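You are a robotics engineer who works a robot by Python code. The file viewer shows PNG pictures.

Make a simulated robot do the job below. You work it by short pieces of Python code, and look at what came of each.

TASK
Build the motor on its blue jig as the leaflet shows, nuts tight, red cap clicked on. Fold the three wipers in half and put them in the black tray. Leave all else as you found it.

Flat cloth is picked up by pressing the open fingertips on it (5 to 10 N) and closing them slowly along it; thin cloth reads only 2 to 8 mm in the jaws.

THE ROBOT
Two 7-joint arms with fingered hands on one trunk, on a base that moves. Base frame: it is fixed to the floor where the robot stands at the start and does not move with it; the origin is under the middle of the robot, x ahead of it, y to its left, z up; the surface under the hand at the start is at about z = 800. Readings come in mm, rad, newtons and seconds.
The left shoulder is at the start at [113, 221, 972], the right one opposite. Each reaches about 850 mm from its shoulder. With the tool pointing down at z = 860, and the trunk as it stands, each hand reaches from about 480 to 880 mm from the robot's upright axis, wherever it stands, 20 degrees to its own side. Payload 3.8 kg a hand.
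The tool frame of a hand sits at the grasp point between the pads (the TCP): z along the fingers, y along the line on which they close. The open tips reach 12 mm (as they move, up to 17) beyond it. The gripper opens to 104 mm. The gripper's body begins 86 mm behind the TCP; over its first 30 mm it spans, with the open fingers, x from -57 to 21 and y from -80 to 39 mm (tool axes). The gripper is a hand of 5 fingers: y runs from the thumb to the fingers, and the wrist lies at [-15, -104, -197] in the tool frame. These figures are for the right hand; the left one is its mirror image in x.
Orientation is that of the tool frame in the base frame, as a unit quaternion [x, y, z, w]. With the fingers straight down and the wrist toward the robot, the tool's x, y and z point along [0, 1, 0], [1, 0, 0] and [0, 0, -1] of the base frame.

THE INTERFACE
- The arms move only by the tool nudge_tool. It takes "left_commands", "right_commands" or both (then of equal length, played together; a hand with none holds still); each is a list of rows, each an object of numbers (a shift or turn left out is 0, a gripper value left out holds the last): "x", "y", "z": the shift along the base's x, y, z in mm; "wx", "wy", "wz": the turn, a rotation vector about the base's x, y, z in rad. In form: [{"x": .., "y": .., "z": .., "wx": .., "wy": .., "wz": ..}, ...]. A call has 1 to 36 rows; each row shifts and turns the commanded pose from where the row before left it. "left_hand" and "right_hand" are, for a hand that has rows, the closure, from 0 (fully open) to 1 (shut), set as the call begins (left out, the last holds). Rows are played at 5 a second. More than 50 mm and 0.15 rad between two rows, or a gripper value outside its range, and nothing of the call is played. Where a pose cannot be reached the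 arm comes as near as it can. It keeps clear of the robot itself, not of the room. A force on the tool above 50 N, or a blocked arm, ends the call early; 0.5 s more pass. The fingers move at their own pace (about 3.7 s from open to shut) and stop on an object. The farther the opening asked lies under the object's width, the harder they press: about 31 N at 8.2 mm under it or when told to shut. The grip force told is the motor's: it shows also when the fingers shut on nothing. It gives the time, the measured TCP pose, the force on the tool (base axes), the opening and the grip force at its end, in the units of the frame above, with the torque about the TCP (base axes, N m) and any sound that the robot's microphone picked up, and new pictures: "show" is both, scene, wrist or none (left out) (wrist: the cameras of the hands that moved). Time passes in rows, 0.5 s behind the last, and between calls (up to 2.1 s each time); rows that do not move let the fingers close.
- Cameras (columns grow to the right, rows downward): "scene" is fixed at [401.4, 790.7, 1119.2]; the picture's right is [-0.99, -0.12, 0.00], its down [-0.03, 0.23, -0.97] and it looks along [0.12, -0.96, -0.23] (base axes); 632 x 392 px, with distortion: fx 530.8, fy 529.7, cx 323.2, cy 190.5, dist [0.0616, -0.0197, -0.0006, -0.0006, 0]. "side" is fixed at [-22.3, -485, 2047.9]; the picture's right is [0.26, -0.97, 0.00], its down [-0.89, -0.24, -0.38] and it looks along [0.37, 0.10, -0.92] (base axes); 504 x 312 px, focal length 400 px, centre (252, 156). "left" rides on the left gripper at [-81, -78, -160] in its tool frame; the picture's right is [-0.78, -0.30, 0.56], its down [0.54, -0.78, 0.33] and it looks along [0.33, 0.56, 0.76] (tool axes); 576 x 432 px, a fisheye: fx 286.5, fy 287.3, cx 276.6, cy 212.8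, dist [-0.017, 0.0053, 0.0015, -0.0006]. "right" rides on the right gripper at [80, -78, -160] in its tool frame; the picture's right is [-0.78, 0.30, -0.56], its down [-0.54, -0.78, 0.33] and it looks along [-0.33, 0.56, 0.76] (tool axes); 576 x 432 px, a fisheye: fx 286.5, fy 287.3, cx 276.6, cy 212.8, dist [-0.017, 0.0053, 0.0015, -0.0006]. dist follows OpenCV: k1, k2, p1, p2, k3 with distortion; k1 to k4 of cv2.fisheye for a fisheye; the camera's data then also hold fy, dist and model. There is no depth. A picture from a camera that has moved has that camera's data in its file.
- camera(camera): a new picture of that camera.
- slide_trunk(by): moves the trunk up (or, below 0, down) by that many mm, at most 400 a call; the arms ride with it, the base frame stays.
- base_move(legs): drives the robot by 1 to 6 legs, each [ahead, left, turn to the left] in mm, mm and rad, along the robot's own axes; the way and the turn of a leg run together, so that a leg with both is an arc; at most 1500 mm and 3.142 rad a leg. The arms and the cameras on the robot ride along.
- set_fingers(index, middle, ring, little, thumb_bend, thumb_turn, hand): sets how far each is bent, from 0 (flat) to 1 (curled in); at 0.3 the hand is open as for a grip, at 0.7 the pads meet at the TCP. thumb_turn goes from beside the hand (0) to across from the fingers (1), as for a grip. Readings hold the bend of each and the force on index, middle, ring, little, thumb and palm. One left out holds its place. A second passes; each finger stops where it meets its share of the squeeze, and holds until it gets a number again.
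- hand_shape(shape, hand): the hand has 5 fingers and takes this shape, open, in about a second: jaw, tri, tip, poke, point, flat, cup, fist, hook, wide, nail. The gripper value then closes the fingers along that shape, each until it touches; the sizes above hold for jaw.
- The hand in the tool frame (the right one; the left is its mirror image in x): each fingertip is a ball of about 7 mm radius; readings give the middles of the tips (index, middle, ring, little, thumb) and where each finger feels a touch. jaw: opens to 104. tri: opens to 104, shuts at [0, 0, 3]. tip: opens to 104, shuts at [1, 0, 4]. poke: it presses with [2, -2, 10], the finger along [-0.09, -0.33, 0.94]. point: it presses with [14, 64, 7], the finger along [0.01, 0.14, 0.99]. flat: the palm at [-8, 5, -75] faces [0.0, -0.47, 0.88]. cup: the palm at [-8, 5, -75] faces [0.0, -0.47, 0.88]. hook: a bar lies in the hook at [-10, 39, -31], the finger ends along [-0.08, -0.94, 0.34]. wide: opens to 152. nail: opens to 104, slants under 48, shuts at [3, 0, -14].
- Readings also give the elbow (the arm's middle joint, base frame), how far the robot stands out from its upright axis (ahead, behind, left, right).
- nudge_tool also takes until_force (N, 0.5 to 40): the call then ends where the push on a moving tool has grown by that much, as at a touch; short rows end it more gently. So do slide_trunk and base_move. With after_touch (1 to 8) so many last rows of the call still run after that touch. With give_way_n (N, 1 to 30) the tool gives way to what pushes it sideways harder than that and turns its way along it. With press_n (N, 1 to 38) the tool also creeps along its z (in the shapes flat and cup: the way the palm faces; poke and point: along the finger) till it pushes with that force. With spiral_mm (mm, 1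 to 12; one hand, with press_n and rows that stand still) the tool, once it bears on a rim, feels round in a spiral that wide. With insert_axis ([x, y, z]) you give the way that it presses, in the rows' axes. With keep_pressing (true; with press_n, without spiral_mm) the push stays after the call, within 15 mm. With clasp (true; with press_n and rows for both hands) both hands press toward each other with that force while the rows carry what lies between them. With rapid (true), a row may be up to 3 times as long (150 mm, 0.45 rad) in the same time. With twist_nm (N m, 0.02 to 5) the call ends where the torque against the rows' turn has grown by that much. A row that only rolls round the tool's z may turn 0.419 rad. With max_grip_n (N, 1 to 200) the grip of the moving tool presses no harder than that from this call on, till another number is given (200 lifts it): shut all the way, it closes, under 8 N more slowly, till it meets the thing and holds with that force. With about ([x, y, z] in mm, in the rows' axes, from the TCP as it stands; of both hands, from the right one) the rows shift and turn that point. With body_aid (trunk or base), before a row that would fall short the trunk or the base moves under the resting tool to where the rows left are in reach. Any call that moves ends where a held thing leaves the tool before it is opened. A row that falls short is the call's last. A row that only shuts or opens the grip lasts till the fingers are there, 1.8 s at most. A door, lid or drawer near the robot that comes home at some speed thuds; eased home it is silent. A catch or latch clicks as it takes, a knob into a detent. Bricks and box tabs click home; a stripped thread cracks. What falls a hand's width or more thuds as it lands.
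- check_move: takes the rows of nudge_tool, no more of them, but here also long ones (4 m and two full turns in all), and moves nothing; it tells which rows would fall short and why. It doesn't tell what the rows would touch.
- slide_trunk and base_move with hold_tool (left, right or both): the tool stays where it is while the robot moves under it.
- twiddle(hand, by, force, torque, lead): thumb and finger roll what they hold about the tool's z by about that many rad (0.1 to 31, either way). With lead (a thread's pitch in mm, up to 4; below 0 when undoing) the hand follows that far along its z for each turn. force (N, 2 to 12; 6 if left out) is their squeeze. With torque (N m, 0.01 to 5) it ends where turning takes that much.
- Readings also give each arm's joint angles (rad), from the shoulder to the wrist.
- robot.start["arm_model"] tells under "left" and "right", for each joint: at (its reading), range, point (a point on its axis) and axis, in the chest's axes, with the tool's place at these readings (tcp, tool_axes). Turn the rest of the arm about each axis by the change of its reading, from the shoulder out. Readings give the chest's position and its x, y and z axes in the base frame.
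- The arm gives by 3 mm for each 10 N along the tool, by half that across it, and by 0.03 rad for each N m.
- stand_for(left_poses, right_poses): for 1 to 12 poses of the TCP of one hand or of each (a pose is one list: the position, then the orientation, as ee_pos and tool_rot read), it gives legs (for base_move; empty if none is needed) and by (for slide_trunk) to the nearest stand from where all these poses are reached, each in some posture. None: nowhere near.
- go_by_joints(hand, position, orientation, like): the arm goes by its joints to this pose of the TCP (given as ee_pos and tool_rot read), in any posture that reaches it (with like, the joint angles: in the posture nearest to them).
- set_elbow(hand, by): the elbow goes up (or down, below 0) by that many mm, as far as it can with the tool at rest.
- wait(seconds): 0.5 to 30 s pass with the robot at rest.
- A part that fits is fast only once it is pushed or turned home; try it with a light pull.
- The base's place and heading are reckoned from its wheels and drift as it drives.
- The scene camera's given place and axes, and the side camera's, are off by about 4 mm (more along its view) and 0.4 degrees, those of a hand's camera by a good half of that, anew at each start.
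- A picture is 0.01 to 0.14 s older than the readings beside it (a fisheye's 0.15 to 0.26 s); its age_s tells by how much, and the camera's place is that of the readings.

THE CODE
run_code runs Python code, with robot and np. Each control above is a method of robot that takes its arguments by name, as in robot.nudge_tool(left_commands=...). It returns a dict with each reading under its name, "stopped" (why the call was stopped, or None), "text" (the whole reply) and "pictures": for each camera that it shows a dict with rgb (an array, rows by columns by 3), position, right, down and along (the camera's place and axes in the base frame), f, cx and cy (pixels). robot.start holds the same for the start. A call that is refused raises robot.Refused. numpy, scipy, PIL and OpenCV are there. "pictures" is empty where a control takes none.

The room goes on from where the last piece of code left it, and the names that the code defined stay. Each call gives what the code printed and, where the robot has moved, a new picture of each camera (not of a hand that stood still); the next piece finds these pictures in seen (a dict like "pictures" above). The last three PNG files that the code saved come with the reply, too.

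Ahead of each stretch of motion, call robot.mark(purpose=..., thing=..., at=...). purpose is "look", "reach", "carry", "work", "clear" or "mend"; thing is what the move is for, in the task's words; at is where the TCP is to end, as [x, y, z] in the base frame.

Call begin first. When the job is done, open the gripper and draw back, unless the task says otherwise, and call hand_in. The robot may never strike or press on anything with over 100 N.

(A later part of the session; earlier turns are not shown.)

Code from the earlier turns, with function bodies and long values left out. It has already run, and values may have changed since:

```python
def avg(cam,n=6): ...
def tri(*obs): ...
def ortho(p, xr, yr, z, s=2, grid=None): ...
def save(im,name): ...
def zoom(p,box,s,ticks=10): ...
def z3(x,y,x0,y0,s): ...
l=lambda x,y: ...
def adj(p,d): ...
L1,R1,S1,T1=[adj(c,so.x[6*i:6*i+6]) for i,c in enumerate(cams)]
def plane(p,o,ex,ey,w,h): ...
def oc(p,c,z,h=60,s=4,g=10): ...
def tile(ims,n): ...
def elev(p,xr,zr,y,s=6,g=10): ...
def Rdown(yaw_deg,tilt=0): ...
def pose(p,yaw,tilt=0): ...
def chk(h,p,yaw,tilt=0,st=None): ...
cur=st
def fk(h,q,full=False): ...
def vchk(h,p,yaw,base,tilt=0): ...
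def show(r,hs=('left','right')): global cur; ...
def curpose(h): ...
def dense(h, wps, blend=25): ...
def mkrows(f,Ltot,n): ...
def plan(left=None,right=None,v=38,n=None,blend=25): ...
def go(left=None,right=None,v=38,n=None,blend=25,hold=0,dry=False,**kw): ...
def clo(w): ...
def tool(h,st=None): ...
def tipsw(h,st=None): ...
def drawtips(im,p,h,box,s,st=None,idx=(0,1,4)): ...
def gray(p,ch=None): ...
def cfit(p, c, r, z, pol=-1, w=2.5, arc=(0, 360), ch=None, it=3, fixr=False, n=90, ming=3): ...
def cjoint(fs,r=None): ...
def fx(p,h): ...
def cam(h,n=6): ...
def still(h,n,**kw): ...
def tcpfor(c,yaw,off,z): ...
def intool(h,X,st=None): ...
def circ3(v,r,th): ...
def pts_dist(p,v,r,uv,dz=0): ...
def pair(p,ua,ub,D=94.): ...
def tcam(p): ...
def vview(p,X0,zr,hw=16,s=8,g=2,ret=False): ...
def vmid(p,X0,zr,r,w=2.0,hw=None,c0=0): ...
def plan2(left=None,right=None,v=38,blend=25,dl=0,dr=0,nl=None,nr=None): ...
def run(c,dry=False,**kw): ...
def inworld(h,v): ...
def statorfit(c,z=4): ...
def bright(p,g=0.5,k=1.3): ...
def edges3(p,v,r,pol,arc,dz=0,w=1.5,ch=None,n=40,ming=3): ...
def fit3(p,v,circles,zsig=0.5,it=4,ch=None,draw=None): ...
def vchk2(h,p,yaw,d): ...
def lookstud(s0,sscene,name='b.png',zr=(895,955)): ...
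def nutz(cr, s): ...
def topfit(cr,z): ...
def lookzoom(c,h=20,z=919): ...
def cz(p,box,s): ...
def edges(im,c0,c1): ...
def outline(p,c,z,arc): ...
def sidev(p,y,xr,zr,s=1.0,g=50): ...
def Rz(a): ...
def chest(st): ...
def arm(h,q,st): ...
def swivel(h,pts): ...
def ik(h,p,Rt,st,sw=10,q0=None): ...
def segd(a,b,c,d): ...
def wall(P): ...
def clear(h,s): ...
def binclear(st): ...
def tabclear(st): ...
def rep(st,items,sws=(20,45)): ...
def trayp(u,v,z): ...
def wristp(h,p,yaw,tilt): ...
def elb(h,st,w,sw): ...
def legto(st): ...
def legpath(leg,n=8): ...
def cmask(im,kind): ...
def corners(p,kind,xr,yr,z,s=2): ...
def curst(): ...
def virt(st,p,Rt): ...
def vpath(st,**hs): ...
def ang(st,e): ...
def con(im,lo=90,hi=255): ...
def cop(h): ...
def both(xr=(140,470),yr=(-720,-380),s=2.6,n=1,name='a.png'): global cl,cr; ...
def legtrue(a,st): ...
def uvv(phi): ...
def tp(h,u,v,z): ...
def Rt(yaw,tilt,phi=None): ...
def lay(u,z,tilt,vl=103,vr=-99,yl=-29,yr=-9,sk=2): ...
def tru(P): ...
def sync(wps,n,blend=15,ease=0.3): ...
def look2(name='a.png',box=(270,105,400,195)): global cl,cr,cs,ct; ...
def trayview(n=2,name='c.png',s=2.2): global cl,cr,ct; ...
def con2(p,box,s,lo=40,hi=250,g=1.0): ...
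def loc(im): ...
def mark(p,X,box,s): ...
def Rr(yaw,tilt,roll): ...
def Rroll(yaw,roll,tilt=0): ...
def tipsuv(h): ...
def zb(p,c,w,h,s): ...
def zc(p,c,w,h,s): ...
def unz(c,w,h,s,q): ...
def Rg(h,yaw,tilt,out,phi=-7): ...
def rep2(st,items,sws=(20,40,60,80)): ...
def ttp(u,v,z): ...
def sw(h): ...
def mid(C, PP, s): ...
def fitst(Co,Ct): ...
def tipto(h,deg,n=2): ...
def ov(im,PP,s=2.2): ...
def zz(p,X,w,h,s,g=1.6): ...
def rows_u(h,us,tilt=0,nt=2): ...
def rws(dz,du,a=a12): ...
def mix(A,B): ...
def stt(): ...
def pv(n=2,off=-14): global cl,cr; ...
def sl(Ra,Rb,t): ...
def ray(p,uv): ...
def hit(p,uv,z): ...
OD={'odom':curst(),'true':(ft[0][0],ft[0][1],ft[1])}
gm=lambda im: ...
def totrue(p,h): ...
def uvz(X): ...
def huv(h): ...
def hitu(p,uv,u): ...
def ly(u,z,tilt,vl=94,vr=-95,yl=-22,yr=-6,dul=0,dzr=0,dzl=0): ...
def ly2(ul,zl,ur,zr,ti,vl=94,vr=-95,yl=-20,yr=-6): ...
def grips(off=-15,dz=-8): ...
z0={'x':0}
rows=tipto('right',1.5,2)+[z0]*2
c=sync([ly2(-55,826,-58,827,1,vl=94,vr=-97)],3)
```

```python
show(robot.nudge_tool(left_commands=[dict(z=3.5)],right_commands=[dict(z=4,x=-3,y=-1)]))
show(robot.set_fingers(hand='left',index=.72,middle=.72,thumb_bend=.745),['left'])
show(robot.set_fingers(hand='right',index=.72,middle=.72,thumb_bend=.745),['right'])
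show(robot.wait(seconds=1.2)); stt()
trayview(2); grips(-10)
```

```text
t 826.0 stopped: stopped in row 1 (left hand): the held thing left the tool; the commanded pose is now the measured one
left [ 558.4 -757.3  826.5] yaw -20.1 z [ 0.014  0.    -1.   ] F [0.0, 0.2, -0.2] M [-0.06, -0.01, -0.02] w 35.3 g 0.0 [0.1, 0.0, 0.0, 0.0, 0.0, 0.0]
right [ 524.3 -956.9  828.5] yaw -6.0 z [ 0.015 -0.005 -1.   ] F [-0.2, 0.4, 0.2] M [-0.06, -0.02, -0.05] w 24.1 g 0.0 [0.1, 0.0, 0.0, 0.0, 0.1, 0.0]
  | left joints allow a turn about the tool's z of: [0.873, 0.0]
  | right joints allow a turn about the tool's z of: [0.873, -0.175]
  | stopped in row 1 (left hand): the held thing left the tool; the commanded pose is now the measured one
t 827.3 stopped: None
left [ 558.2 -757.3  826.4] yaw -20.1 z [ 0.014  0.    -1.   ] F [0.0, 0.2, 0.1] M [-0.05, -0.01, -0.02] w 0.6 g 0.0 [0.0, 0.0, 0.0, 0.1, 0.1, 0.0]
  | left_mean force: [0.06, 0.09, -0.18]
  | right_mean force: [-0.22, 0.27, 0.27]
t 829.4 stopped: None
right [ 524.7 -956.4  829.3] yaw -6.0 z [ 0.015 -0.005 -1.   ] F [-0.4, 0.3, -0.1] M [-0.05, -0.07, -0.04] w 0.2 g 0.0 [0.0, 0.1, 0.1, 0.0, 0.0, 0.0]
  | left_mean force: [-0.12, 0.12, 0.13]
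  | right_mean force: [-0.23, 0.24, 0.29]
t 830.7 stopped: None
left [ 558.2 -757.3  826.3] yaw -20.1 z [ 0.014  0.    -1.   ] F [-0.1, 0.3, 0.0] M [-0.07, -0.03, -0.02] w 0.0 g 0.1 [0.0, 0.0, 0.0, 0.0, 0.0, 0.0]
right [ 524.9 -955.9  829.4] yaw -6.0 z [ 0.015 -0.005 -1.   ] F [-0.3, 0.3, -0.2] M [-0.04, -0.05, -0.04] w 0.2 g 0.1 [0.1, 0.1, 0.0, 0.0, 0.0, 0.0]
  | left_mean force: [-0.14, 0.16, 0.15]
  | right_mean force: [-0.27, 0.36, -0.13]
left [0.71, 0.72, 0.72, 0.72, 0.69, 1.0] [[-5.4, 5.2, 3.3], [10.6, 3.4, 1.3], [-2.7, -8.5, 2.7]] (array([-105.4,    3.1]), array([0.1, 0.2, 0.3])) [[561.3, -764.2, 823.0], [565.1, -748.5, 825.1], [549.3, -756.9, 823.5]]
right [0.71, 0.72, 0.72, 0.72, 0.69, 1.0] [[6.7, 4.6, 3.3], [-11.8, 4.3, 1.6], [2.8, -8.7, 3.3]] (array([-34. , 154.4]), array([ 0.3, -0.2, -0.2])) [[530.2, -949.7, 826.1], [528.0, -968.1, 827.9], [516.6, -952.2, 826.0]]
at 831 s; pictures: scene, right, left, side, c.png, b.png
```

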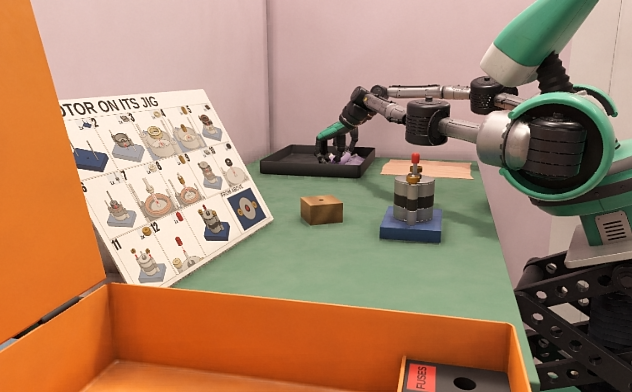

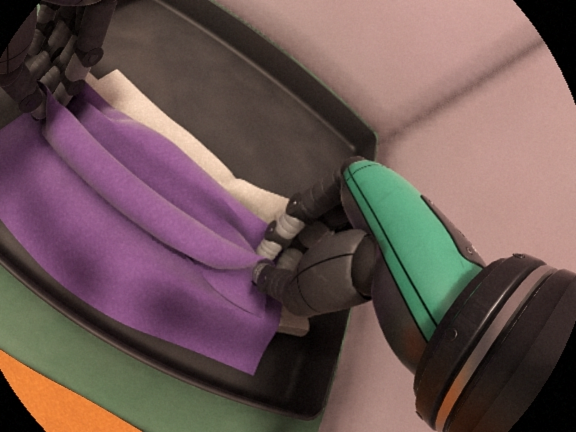

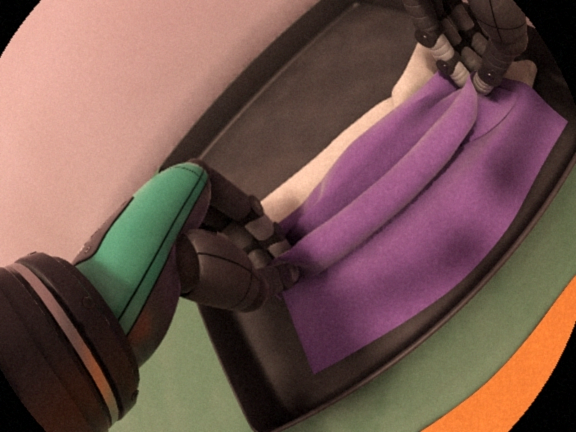

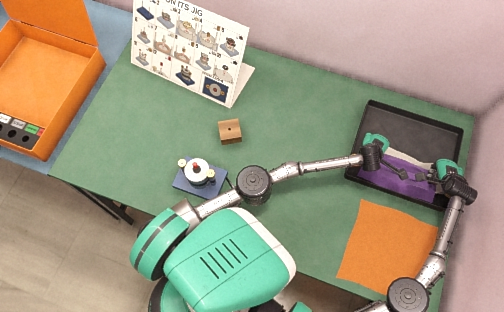

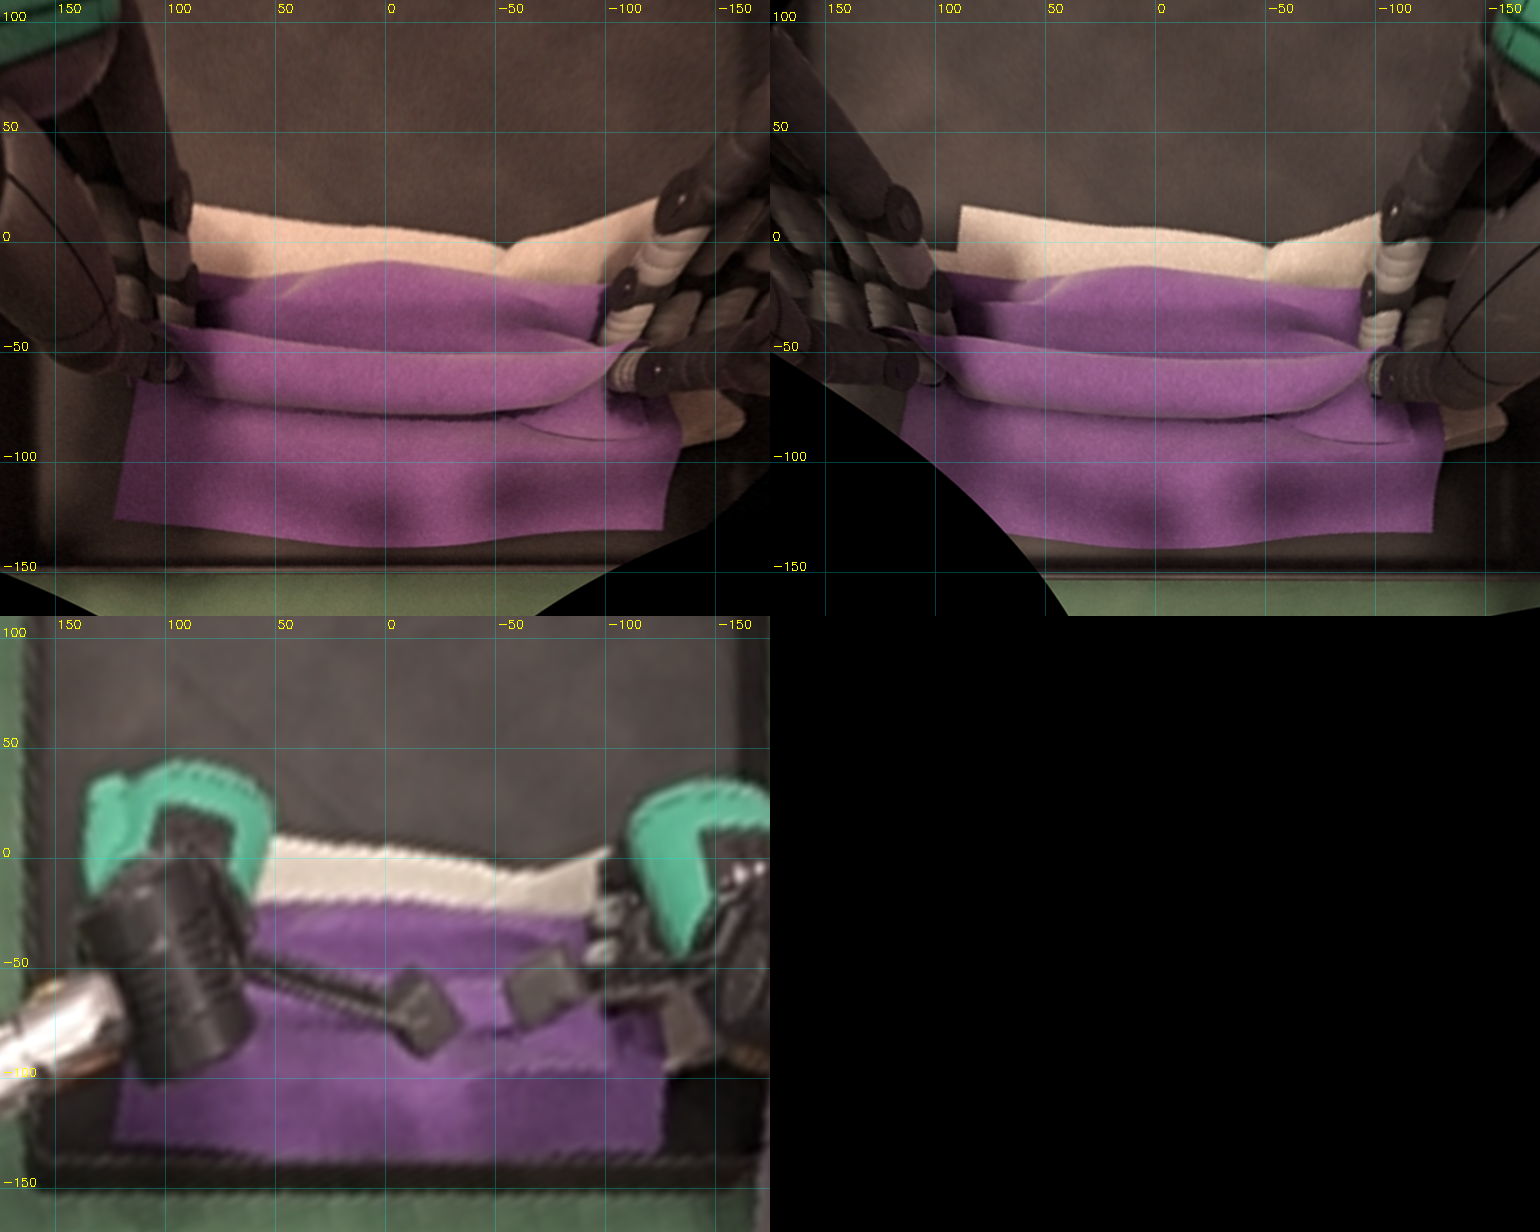

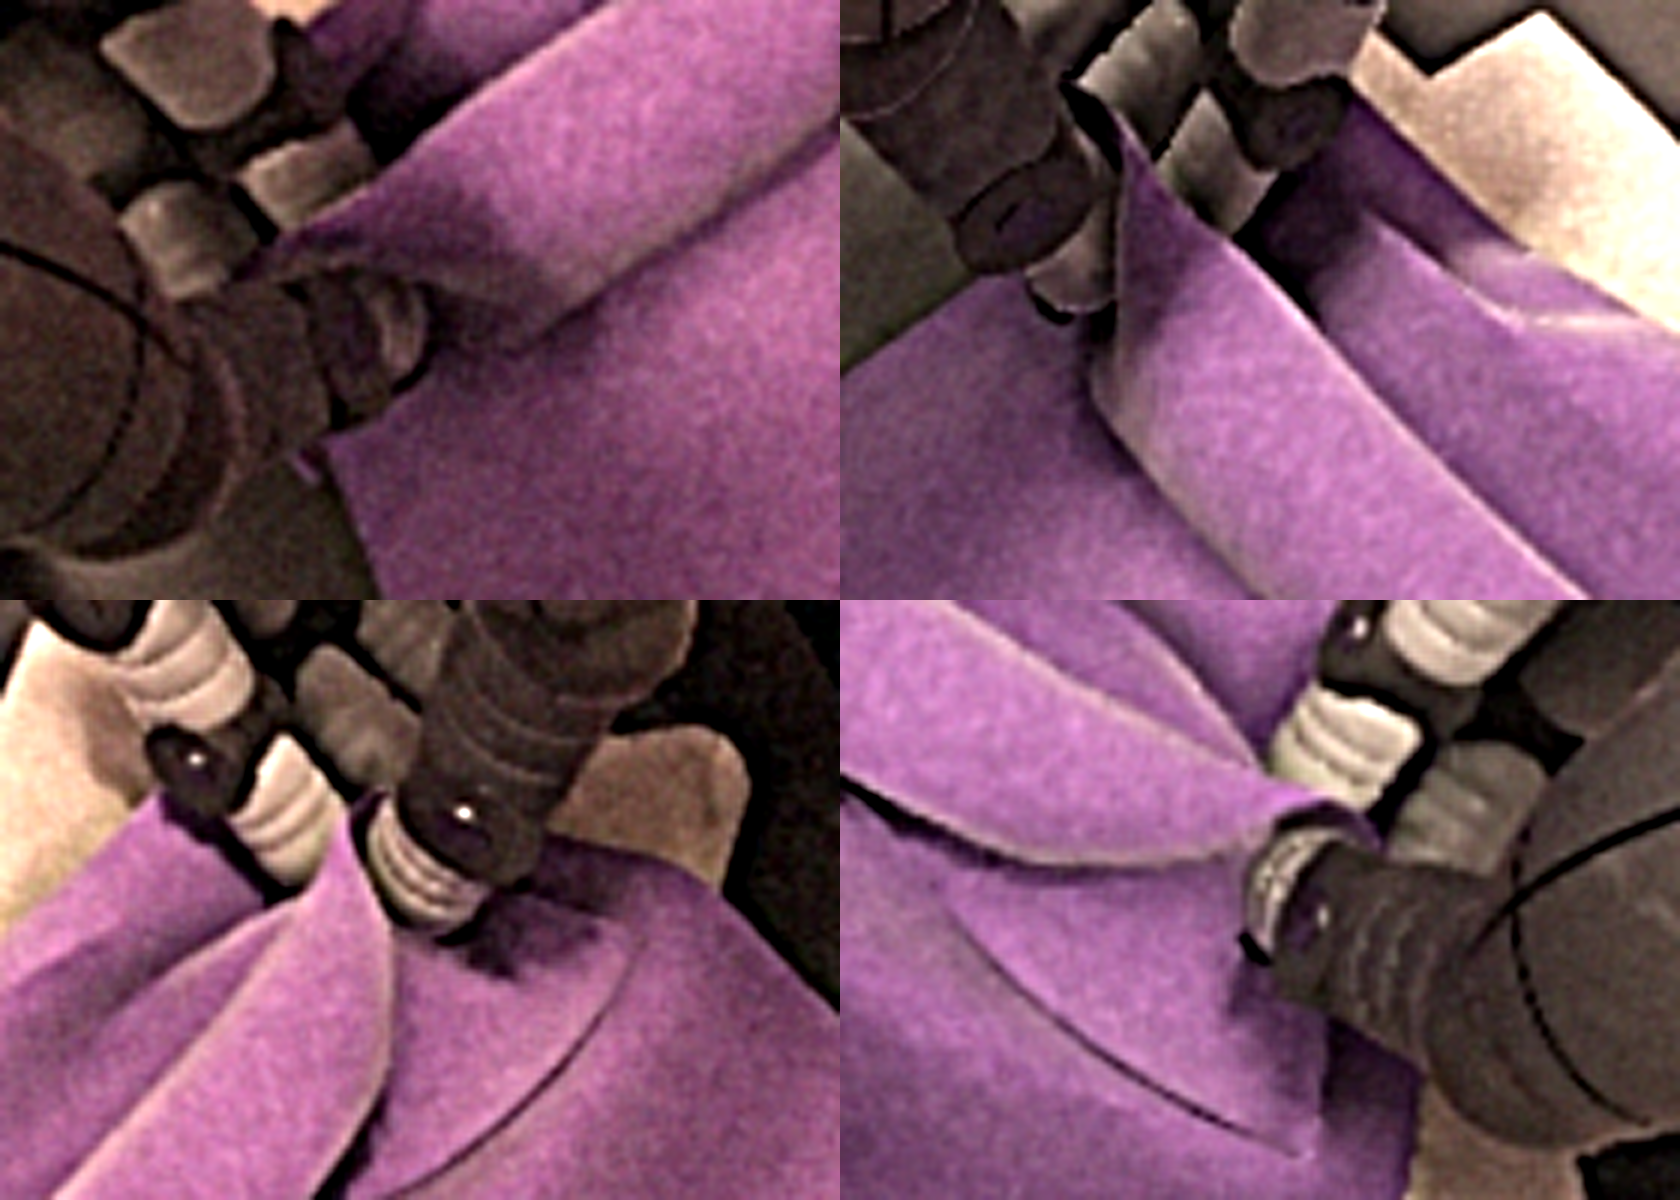

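```python
for s_ in(0,15):
  for u,z in((-124,864),(-108,822)):
    s=ik('left',ttp(u,94,z),Rt(-20,2,-6),OD['true'],s_); s2=ik('right',ttp(u,-97,z),Rt(-6,2,-6),OD['true'],s_+10); print(s['pts'][3].round(),clear('left',s),s['q'].round(2),s['err'].round(),clear('right',s2))
robot.mark(purpose='work',thing='purple wiper',at=[475,-845,862])
wps=[ly2(-54,836,-57,838,2,vr=-97),ly2(-54,852,-56,854,4,vr=-96),ly2(-72,871,-72,873,6,vr=-96),ly2(-105,874,-105,876,5,vr=-96),ly2(-123,866,-122,868,4,vr=-96)]
c=sync(wps,17,blend=8,ease=.3)
run(c); print(huv('left'),huv('right'),sw('left'),sw('right'),cur['left_elbow'],wall(tru(cur['right_elbow']))-80)
trayview(2); grips(-10,-15); cs=dict(S1,rgb=avg('scene',4)['rgb']); save(zz(cs,[540,-830,850],120,80,10,0.3),'a.png')
```

```text
[ 345. -360. 1011.] {'up-mot': 80, 'elb-mot': 69, 'fore-mot': 114} [ 2.08 -0.13 -1.48  0.99  1.02 -1.43  1.15] 0.0 {'elbow-wall': 46, 'wrist-wall': 46, 'hand-wall': 61}
[ 346. -362.  992.] {'up-mot': 76, 'elb-mot': 64, 'fore-mot': 109} [ 2.02 -0.13 -1.52  0.94  0.99 -1.35  1.15] 0.0 {'elbow-wall': 50, 'wrist-wall': 46, 'hand-wall': 61}
[ 339. -358. 1042.] {'up-mot': 90, 'elb-mot': 81, 'fore-mot': 126} [ 2.21 -0.13 -1.69  0.99  1.24 -1.32  1.2 ] 0.0 {'elbow-wall': 60, 'wrist-wall': 46, 'hand-wall': 61}
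[ 342. -362. 1021.] {'up-mot': 84, 'elb-mot': 75, 'fore-mot': 120} [ 2.14 -0.14 -1.74  0.94  1.21 -1.25  1.21] 0.0 {'elbow-wall': 61, 'wrist-wall': 46, 'hand-wall': 61}
t 834.3 stopped: None
left [ 490.6 -748.   866.3] yaw -20.1 z [ 0.067 -0.009 -0.998] F [0.1, 0.2, -0.3] M [-0.04, -0.02, -0.01] w 0.0 g 0.1 [0.0, 0.1, 0.0, 0.0, 0.0, 0.1]
right [ 463.2 -946.4  869.9] yaw -6.1 z [ 0.066 -0.011 -0.998] F [0.1, 0.3, 0.0] M [-0.04, 0.01, -0.03] w 0.2 g 0.0 [0.0, 0.0, 0.1, 0.1, 0.0, 0.0]
  | left joints allow a turn about the tool's z of: [1.571, -0.524]
  | right joints allow a turn about the tool's z of: [1.571, -0.873]
[-122.6   94.1  866.3] [-121.6  -96.8  867.9] 1.4 14.8 [349.9, -372.0, 1012.1] 49.78770153254922
at 834 s; pictures: scene, right, left, side, c.png, b.png, a.png
```

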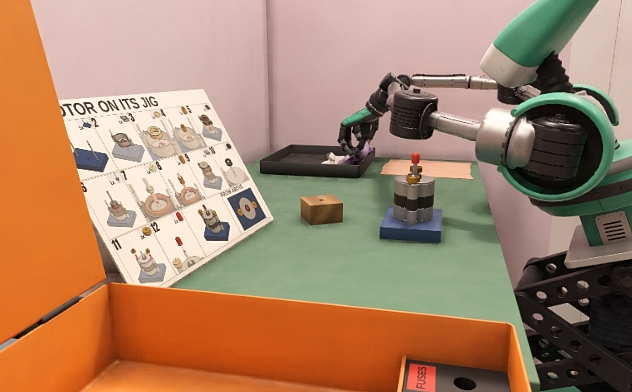

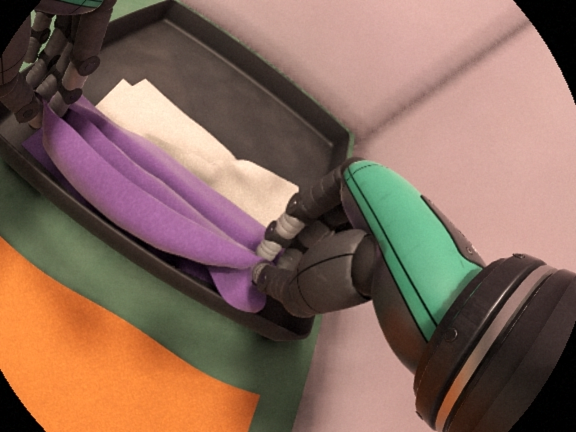

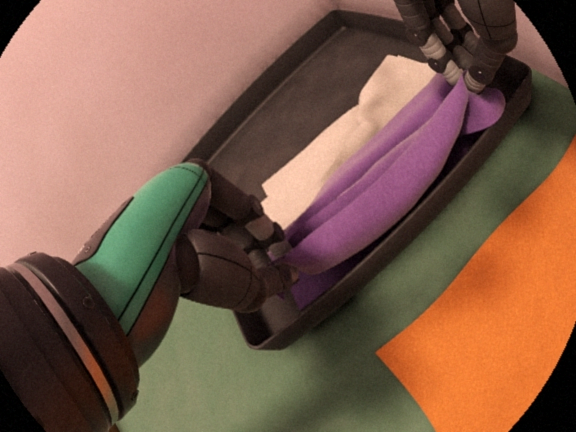

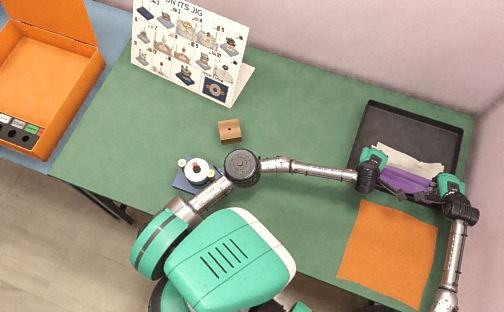

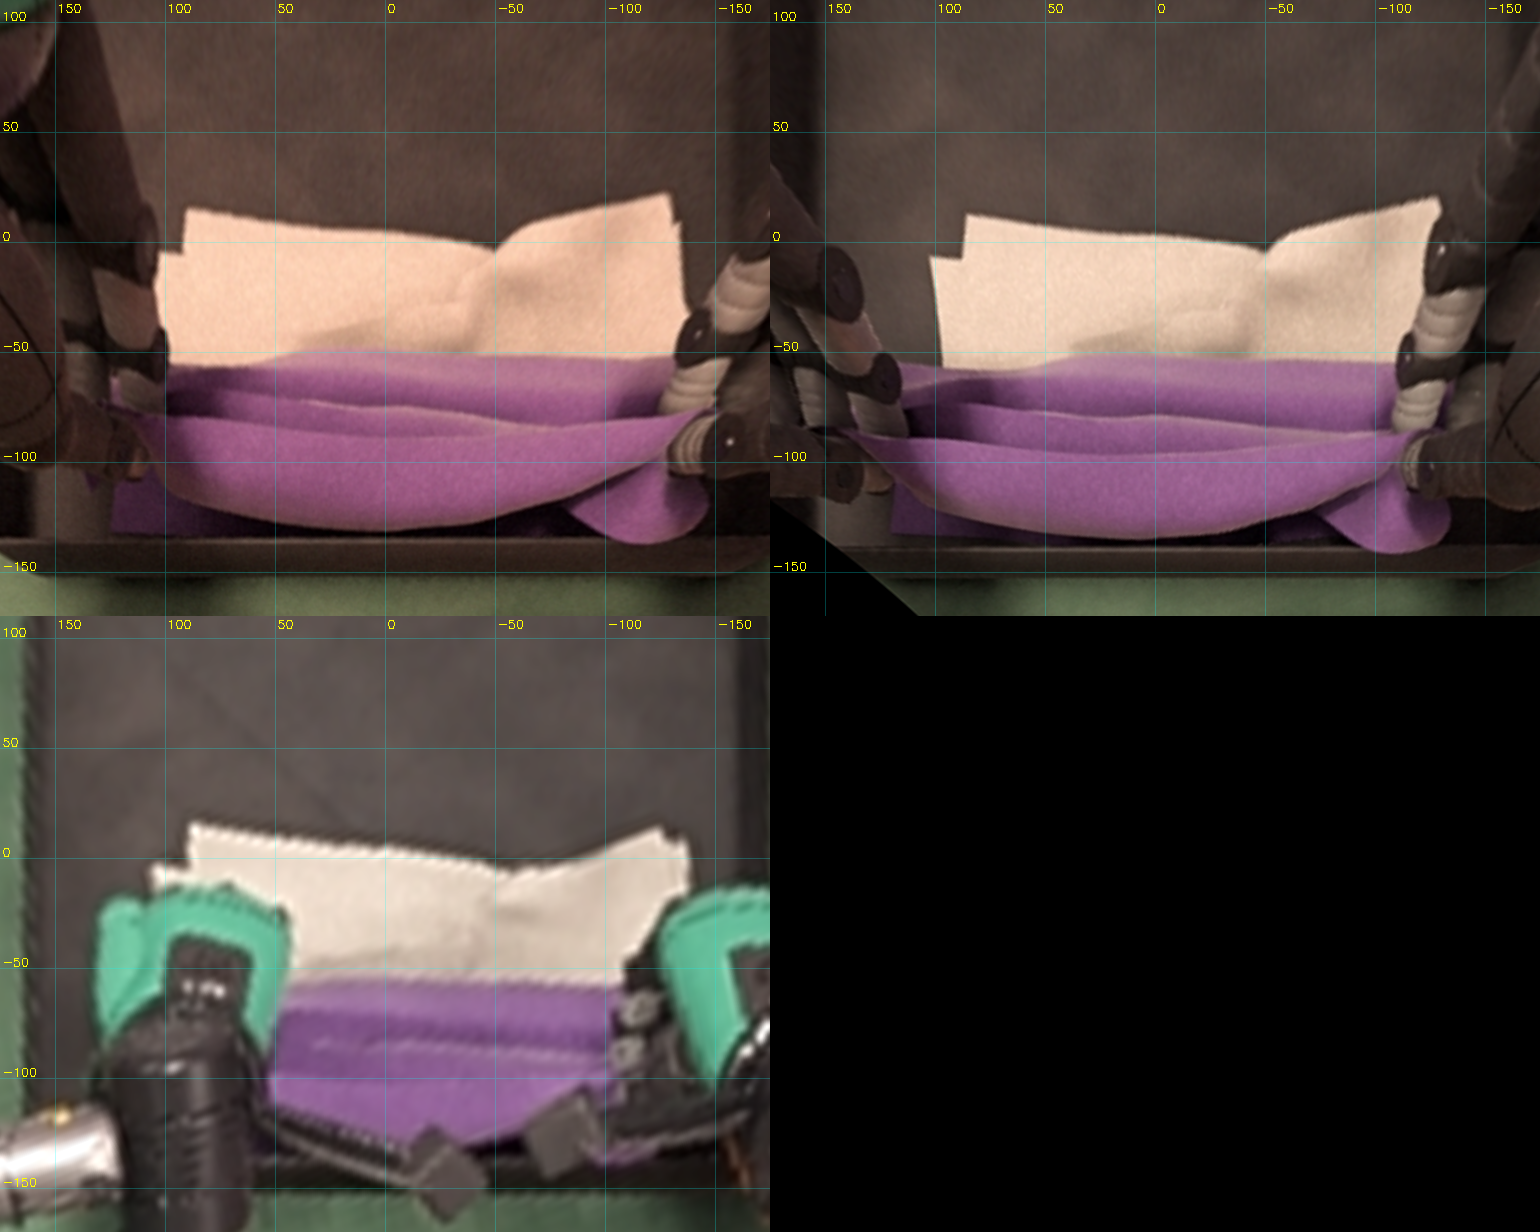

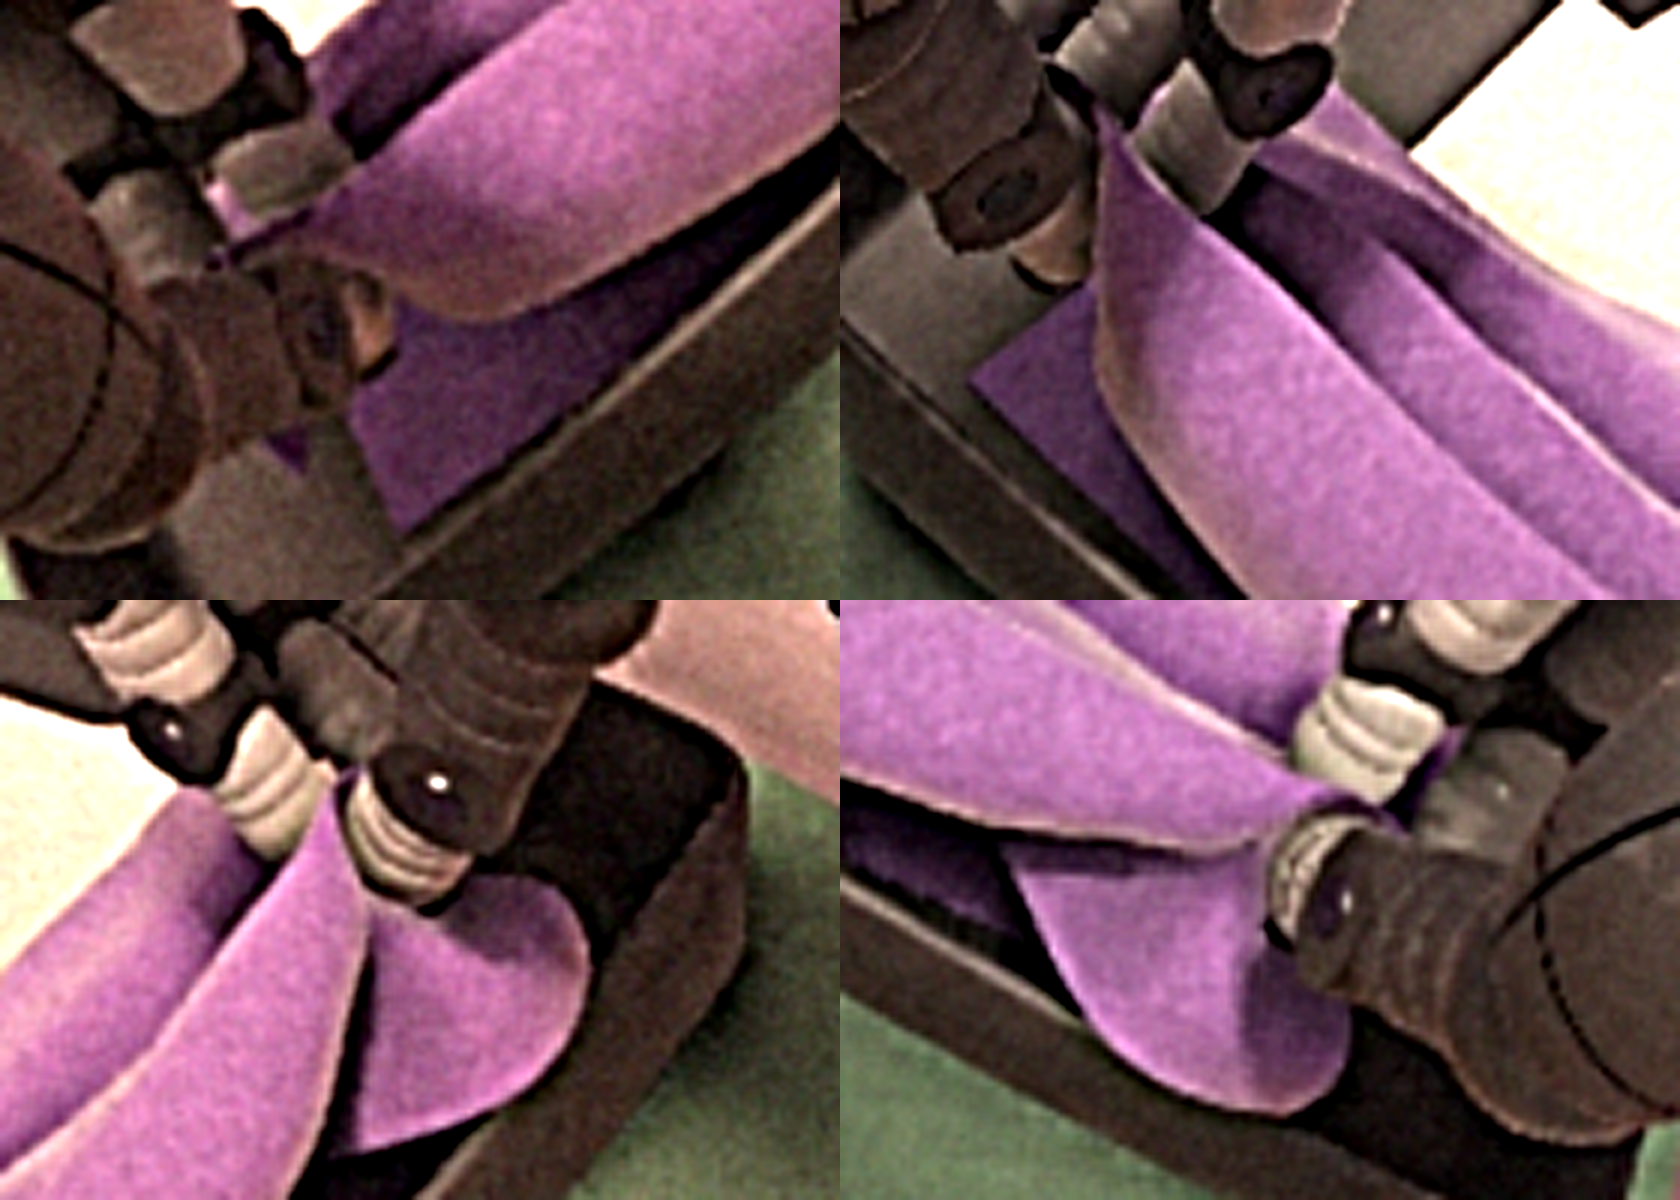

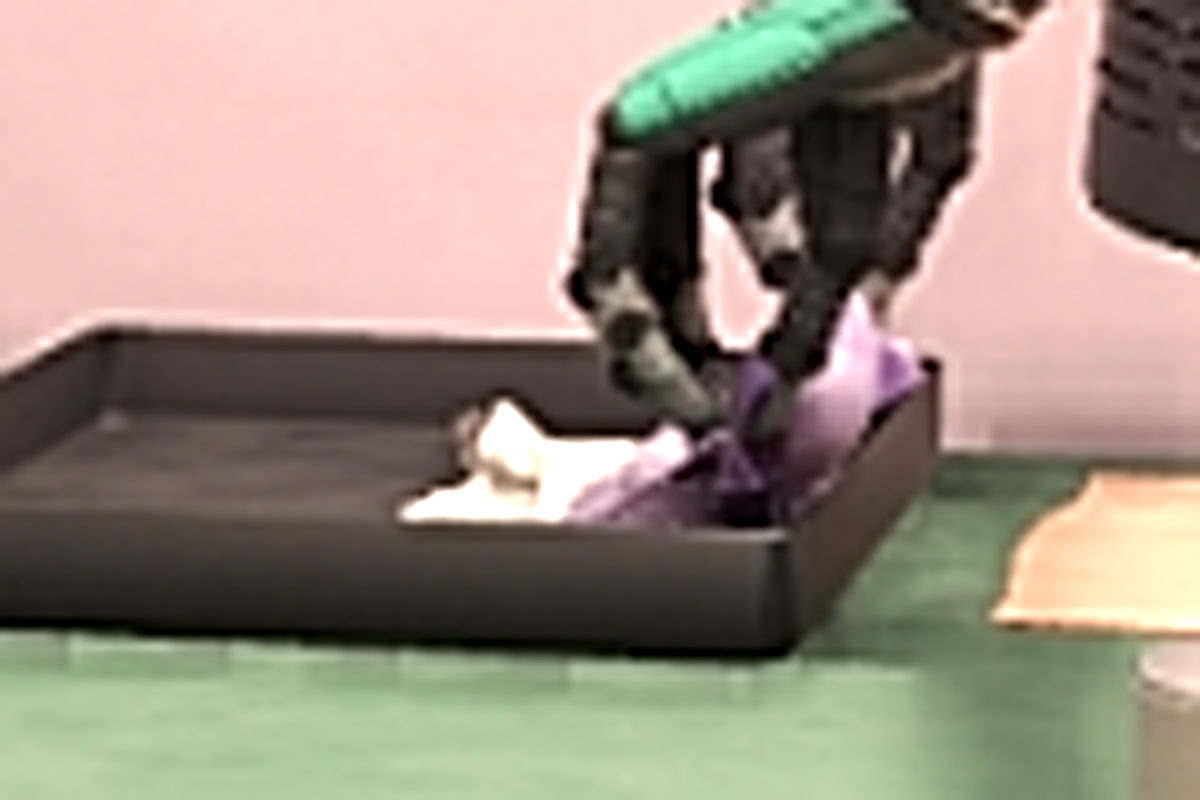

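```python
robot.mark(purpose='work',thing='purple wiper',at=[495,-848,826])
wps=[ly2(-118,851,-114,853,4,vr=-96,vl=95),ly2(-114,838,-106,838,4,vr=-97,vl=95),ly2(-108,826,-97,824,4,vr=-98,vl=96)]
c=sync(wps,10,blend=5,ease=.3)
run(c); print(huv('left'),huv('right'))
trayview(2); grips(-10,-8); cs=dict(S1,rgb=avg('scene',4)['rgb']); save(zz(cs,[540,-830,850],120,80,10,0.3),'a.png')
```

```text
t 836.8 stopped: None
left [ 504.6 -748.9  827. ] yaw -20.1 z [ 0.067 -0.009 -0.998] F [-0.3, 0.0, 0.1] M [-0.05, -0.03, -0.03] w 0.0 g 0.0 [0.1, 0.0, 0.0, 0.1, 0.0, 0.1]
right [ 486.6 -950.3  826.6] yaw -6.0 z [ 0.073 -0.012 -0.997] F [-0.2, 0.5, 0.4] M [-0.05, -0.01, -0.03] w 0.2 g 0.0 [0.0, 0.0, 0.0, 0.0, 0.0, 0.0]
  | left joints allow a turn about the tool's z of: [1.396, -0.524]
  | right joints allow a turn about the tool's z of: [1.396, -0.698]
[-108.6   95.1  827. ] [-97.9 -97.6 824.6]
at 837 s; pictures: scene, right, left, side, c.png, b.png, a.png
```

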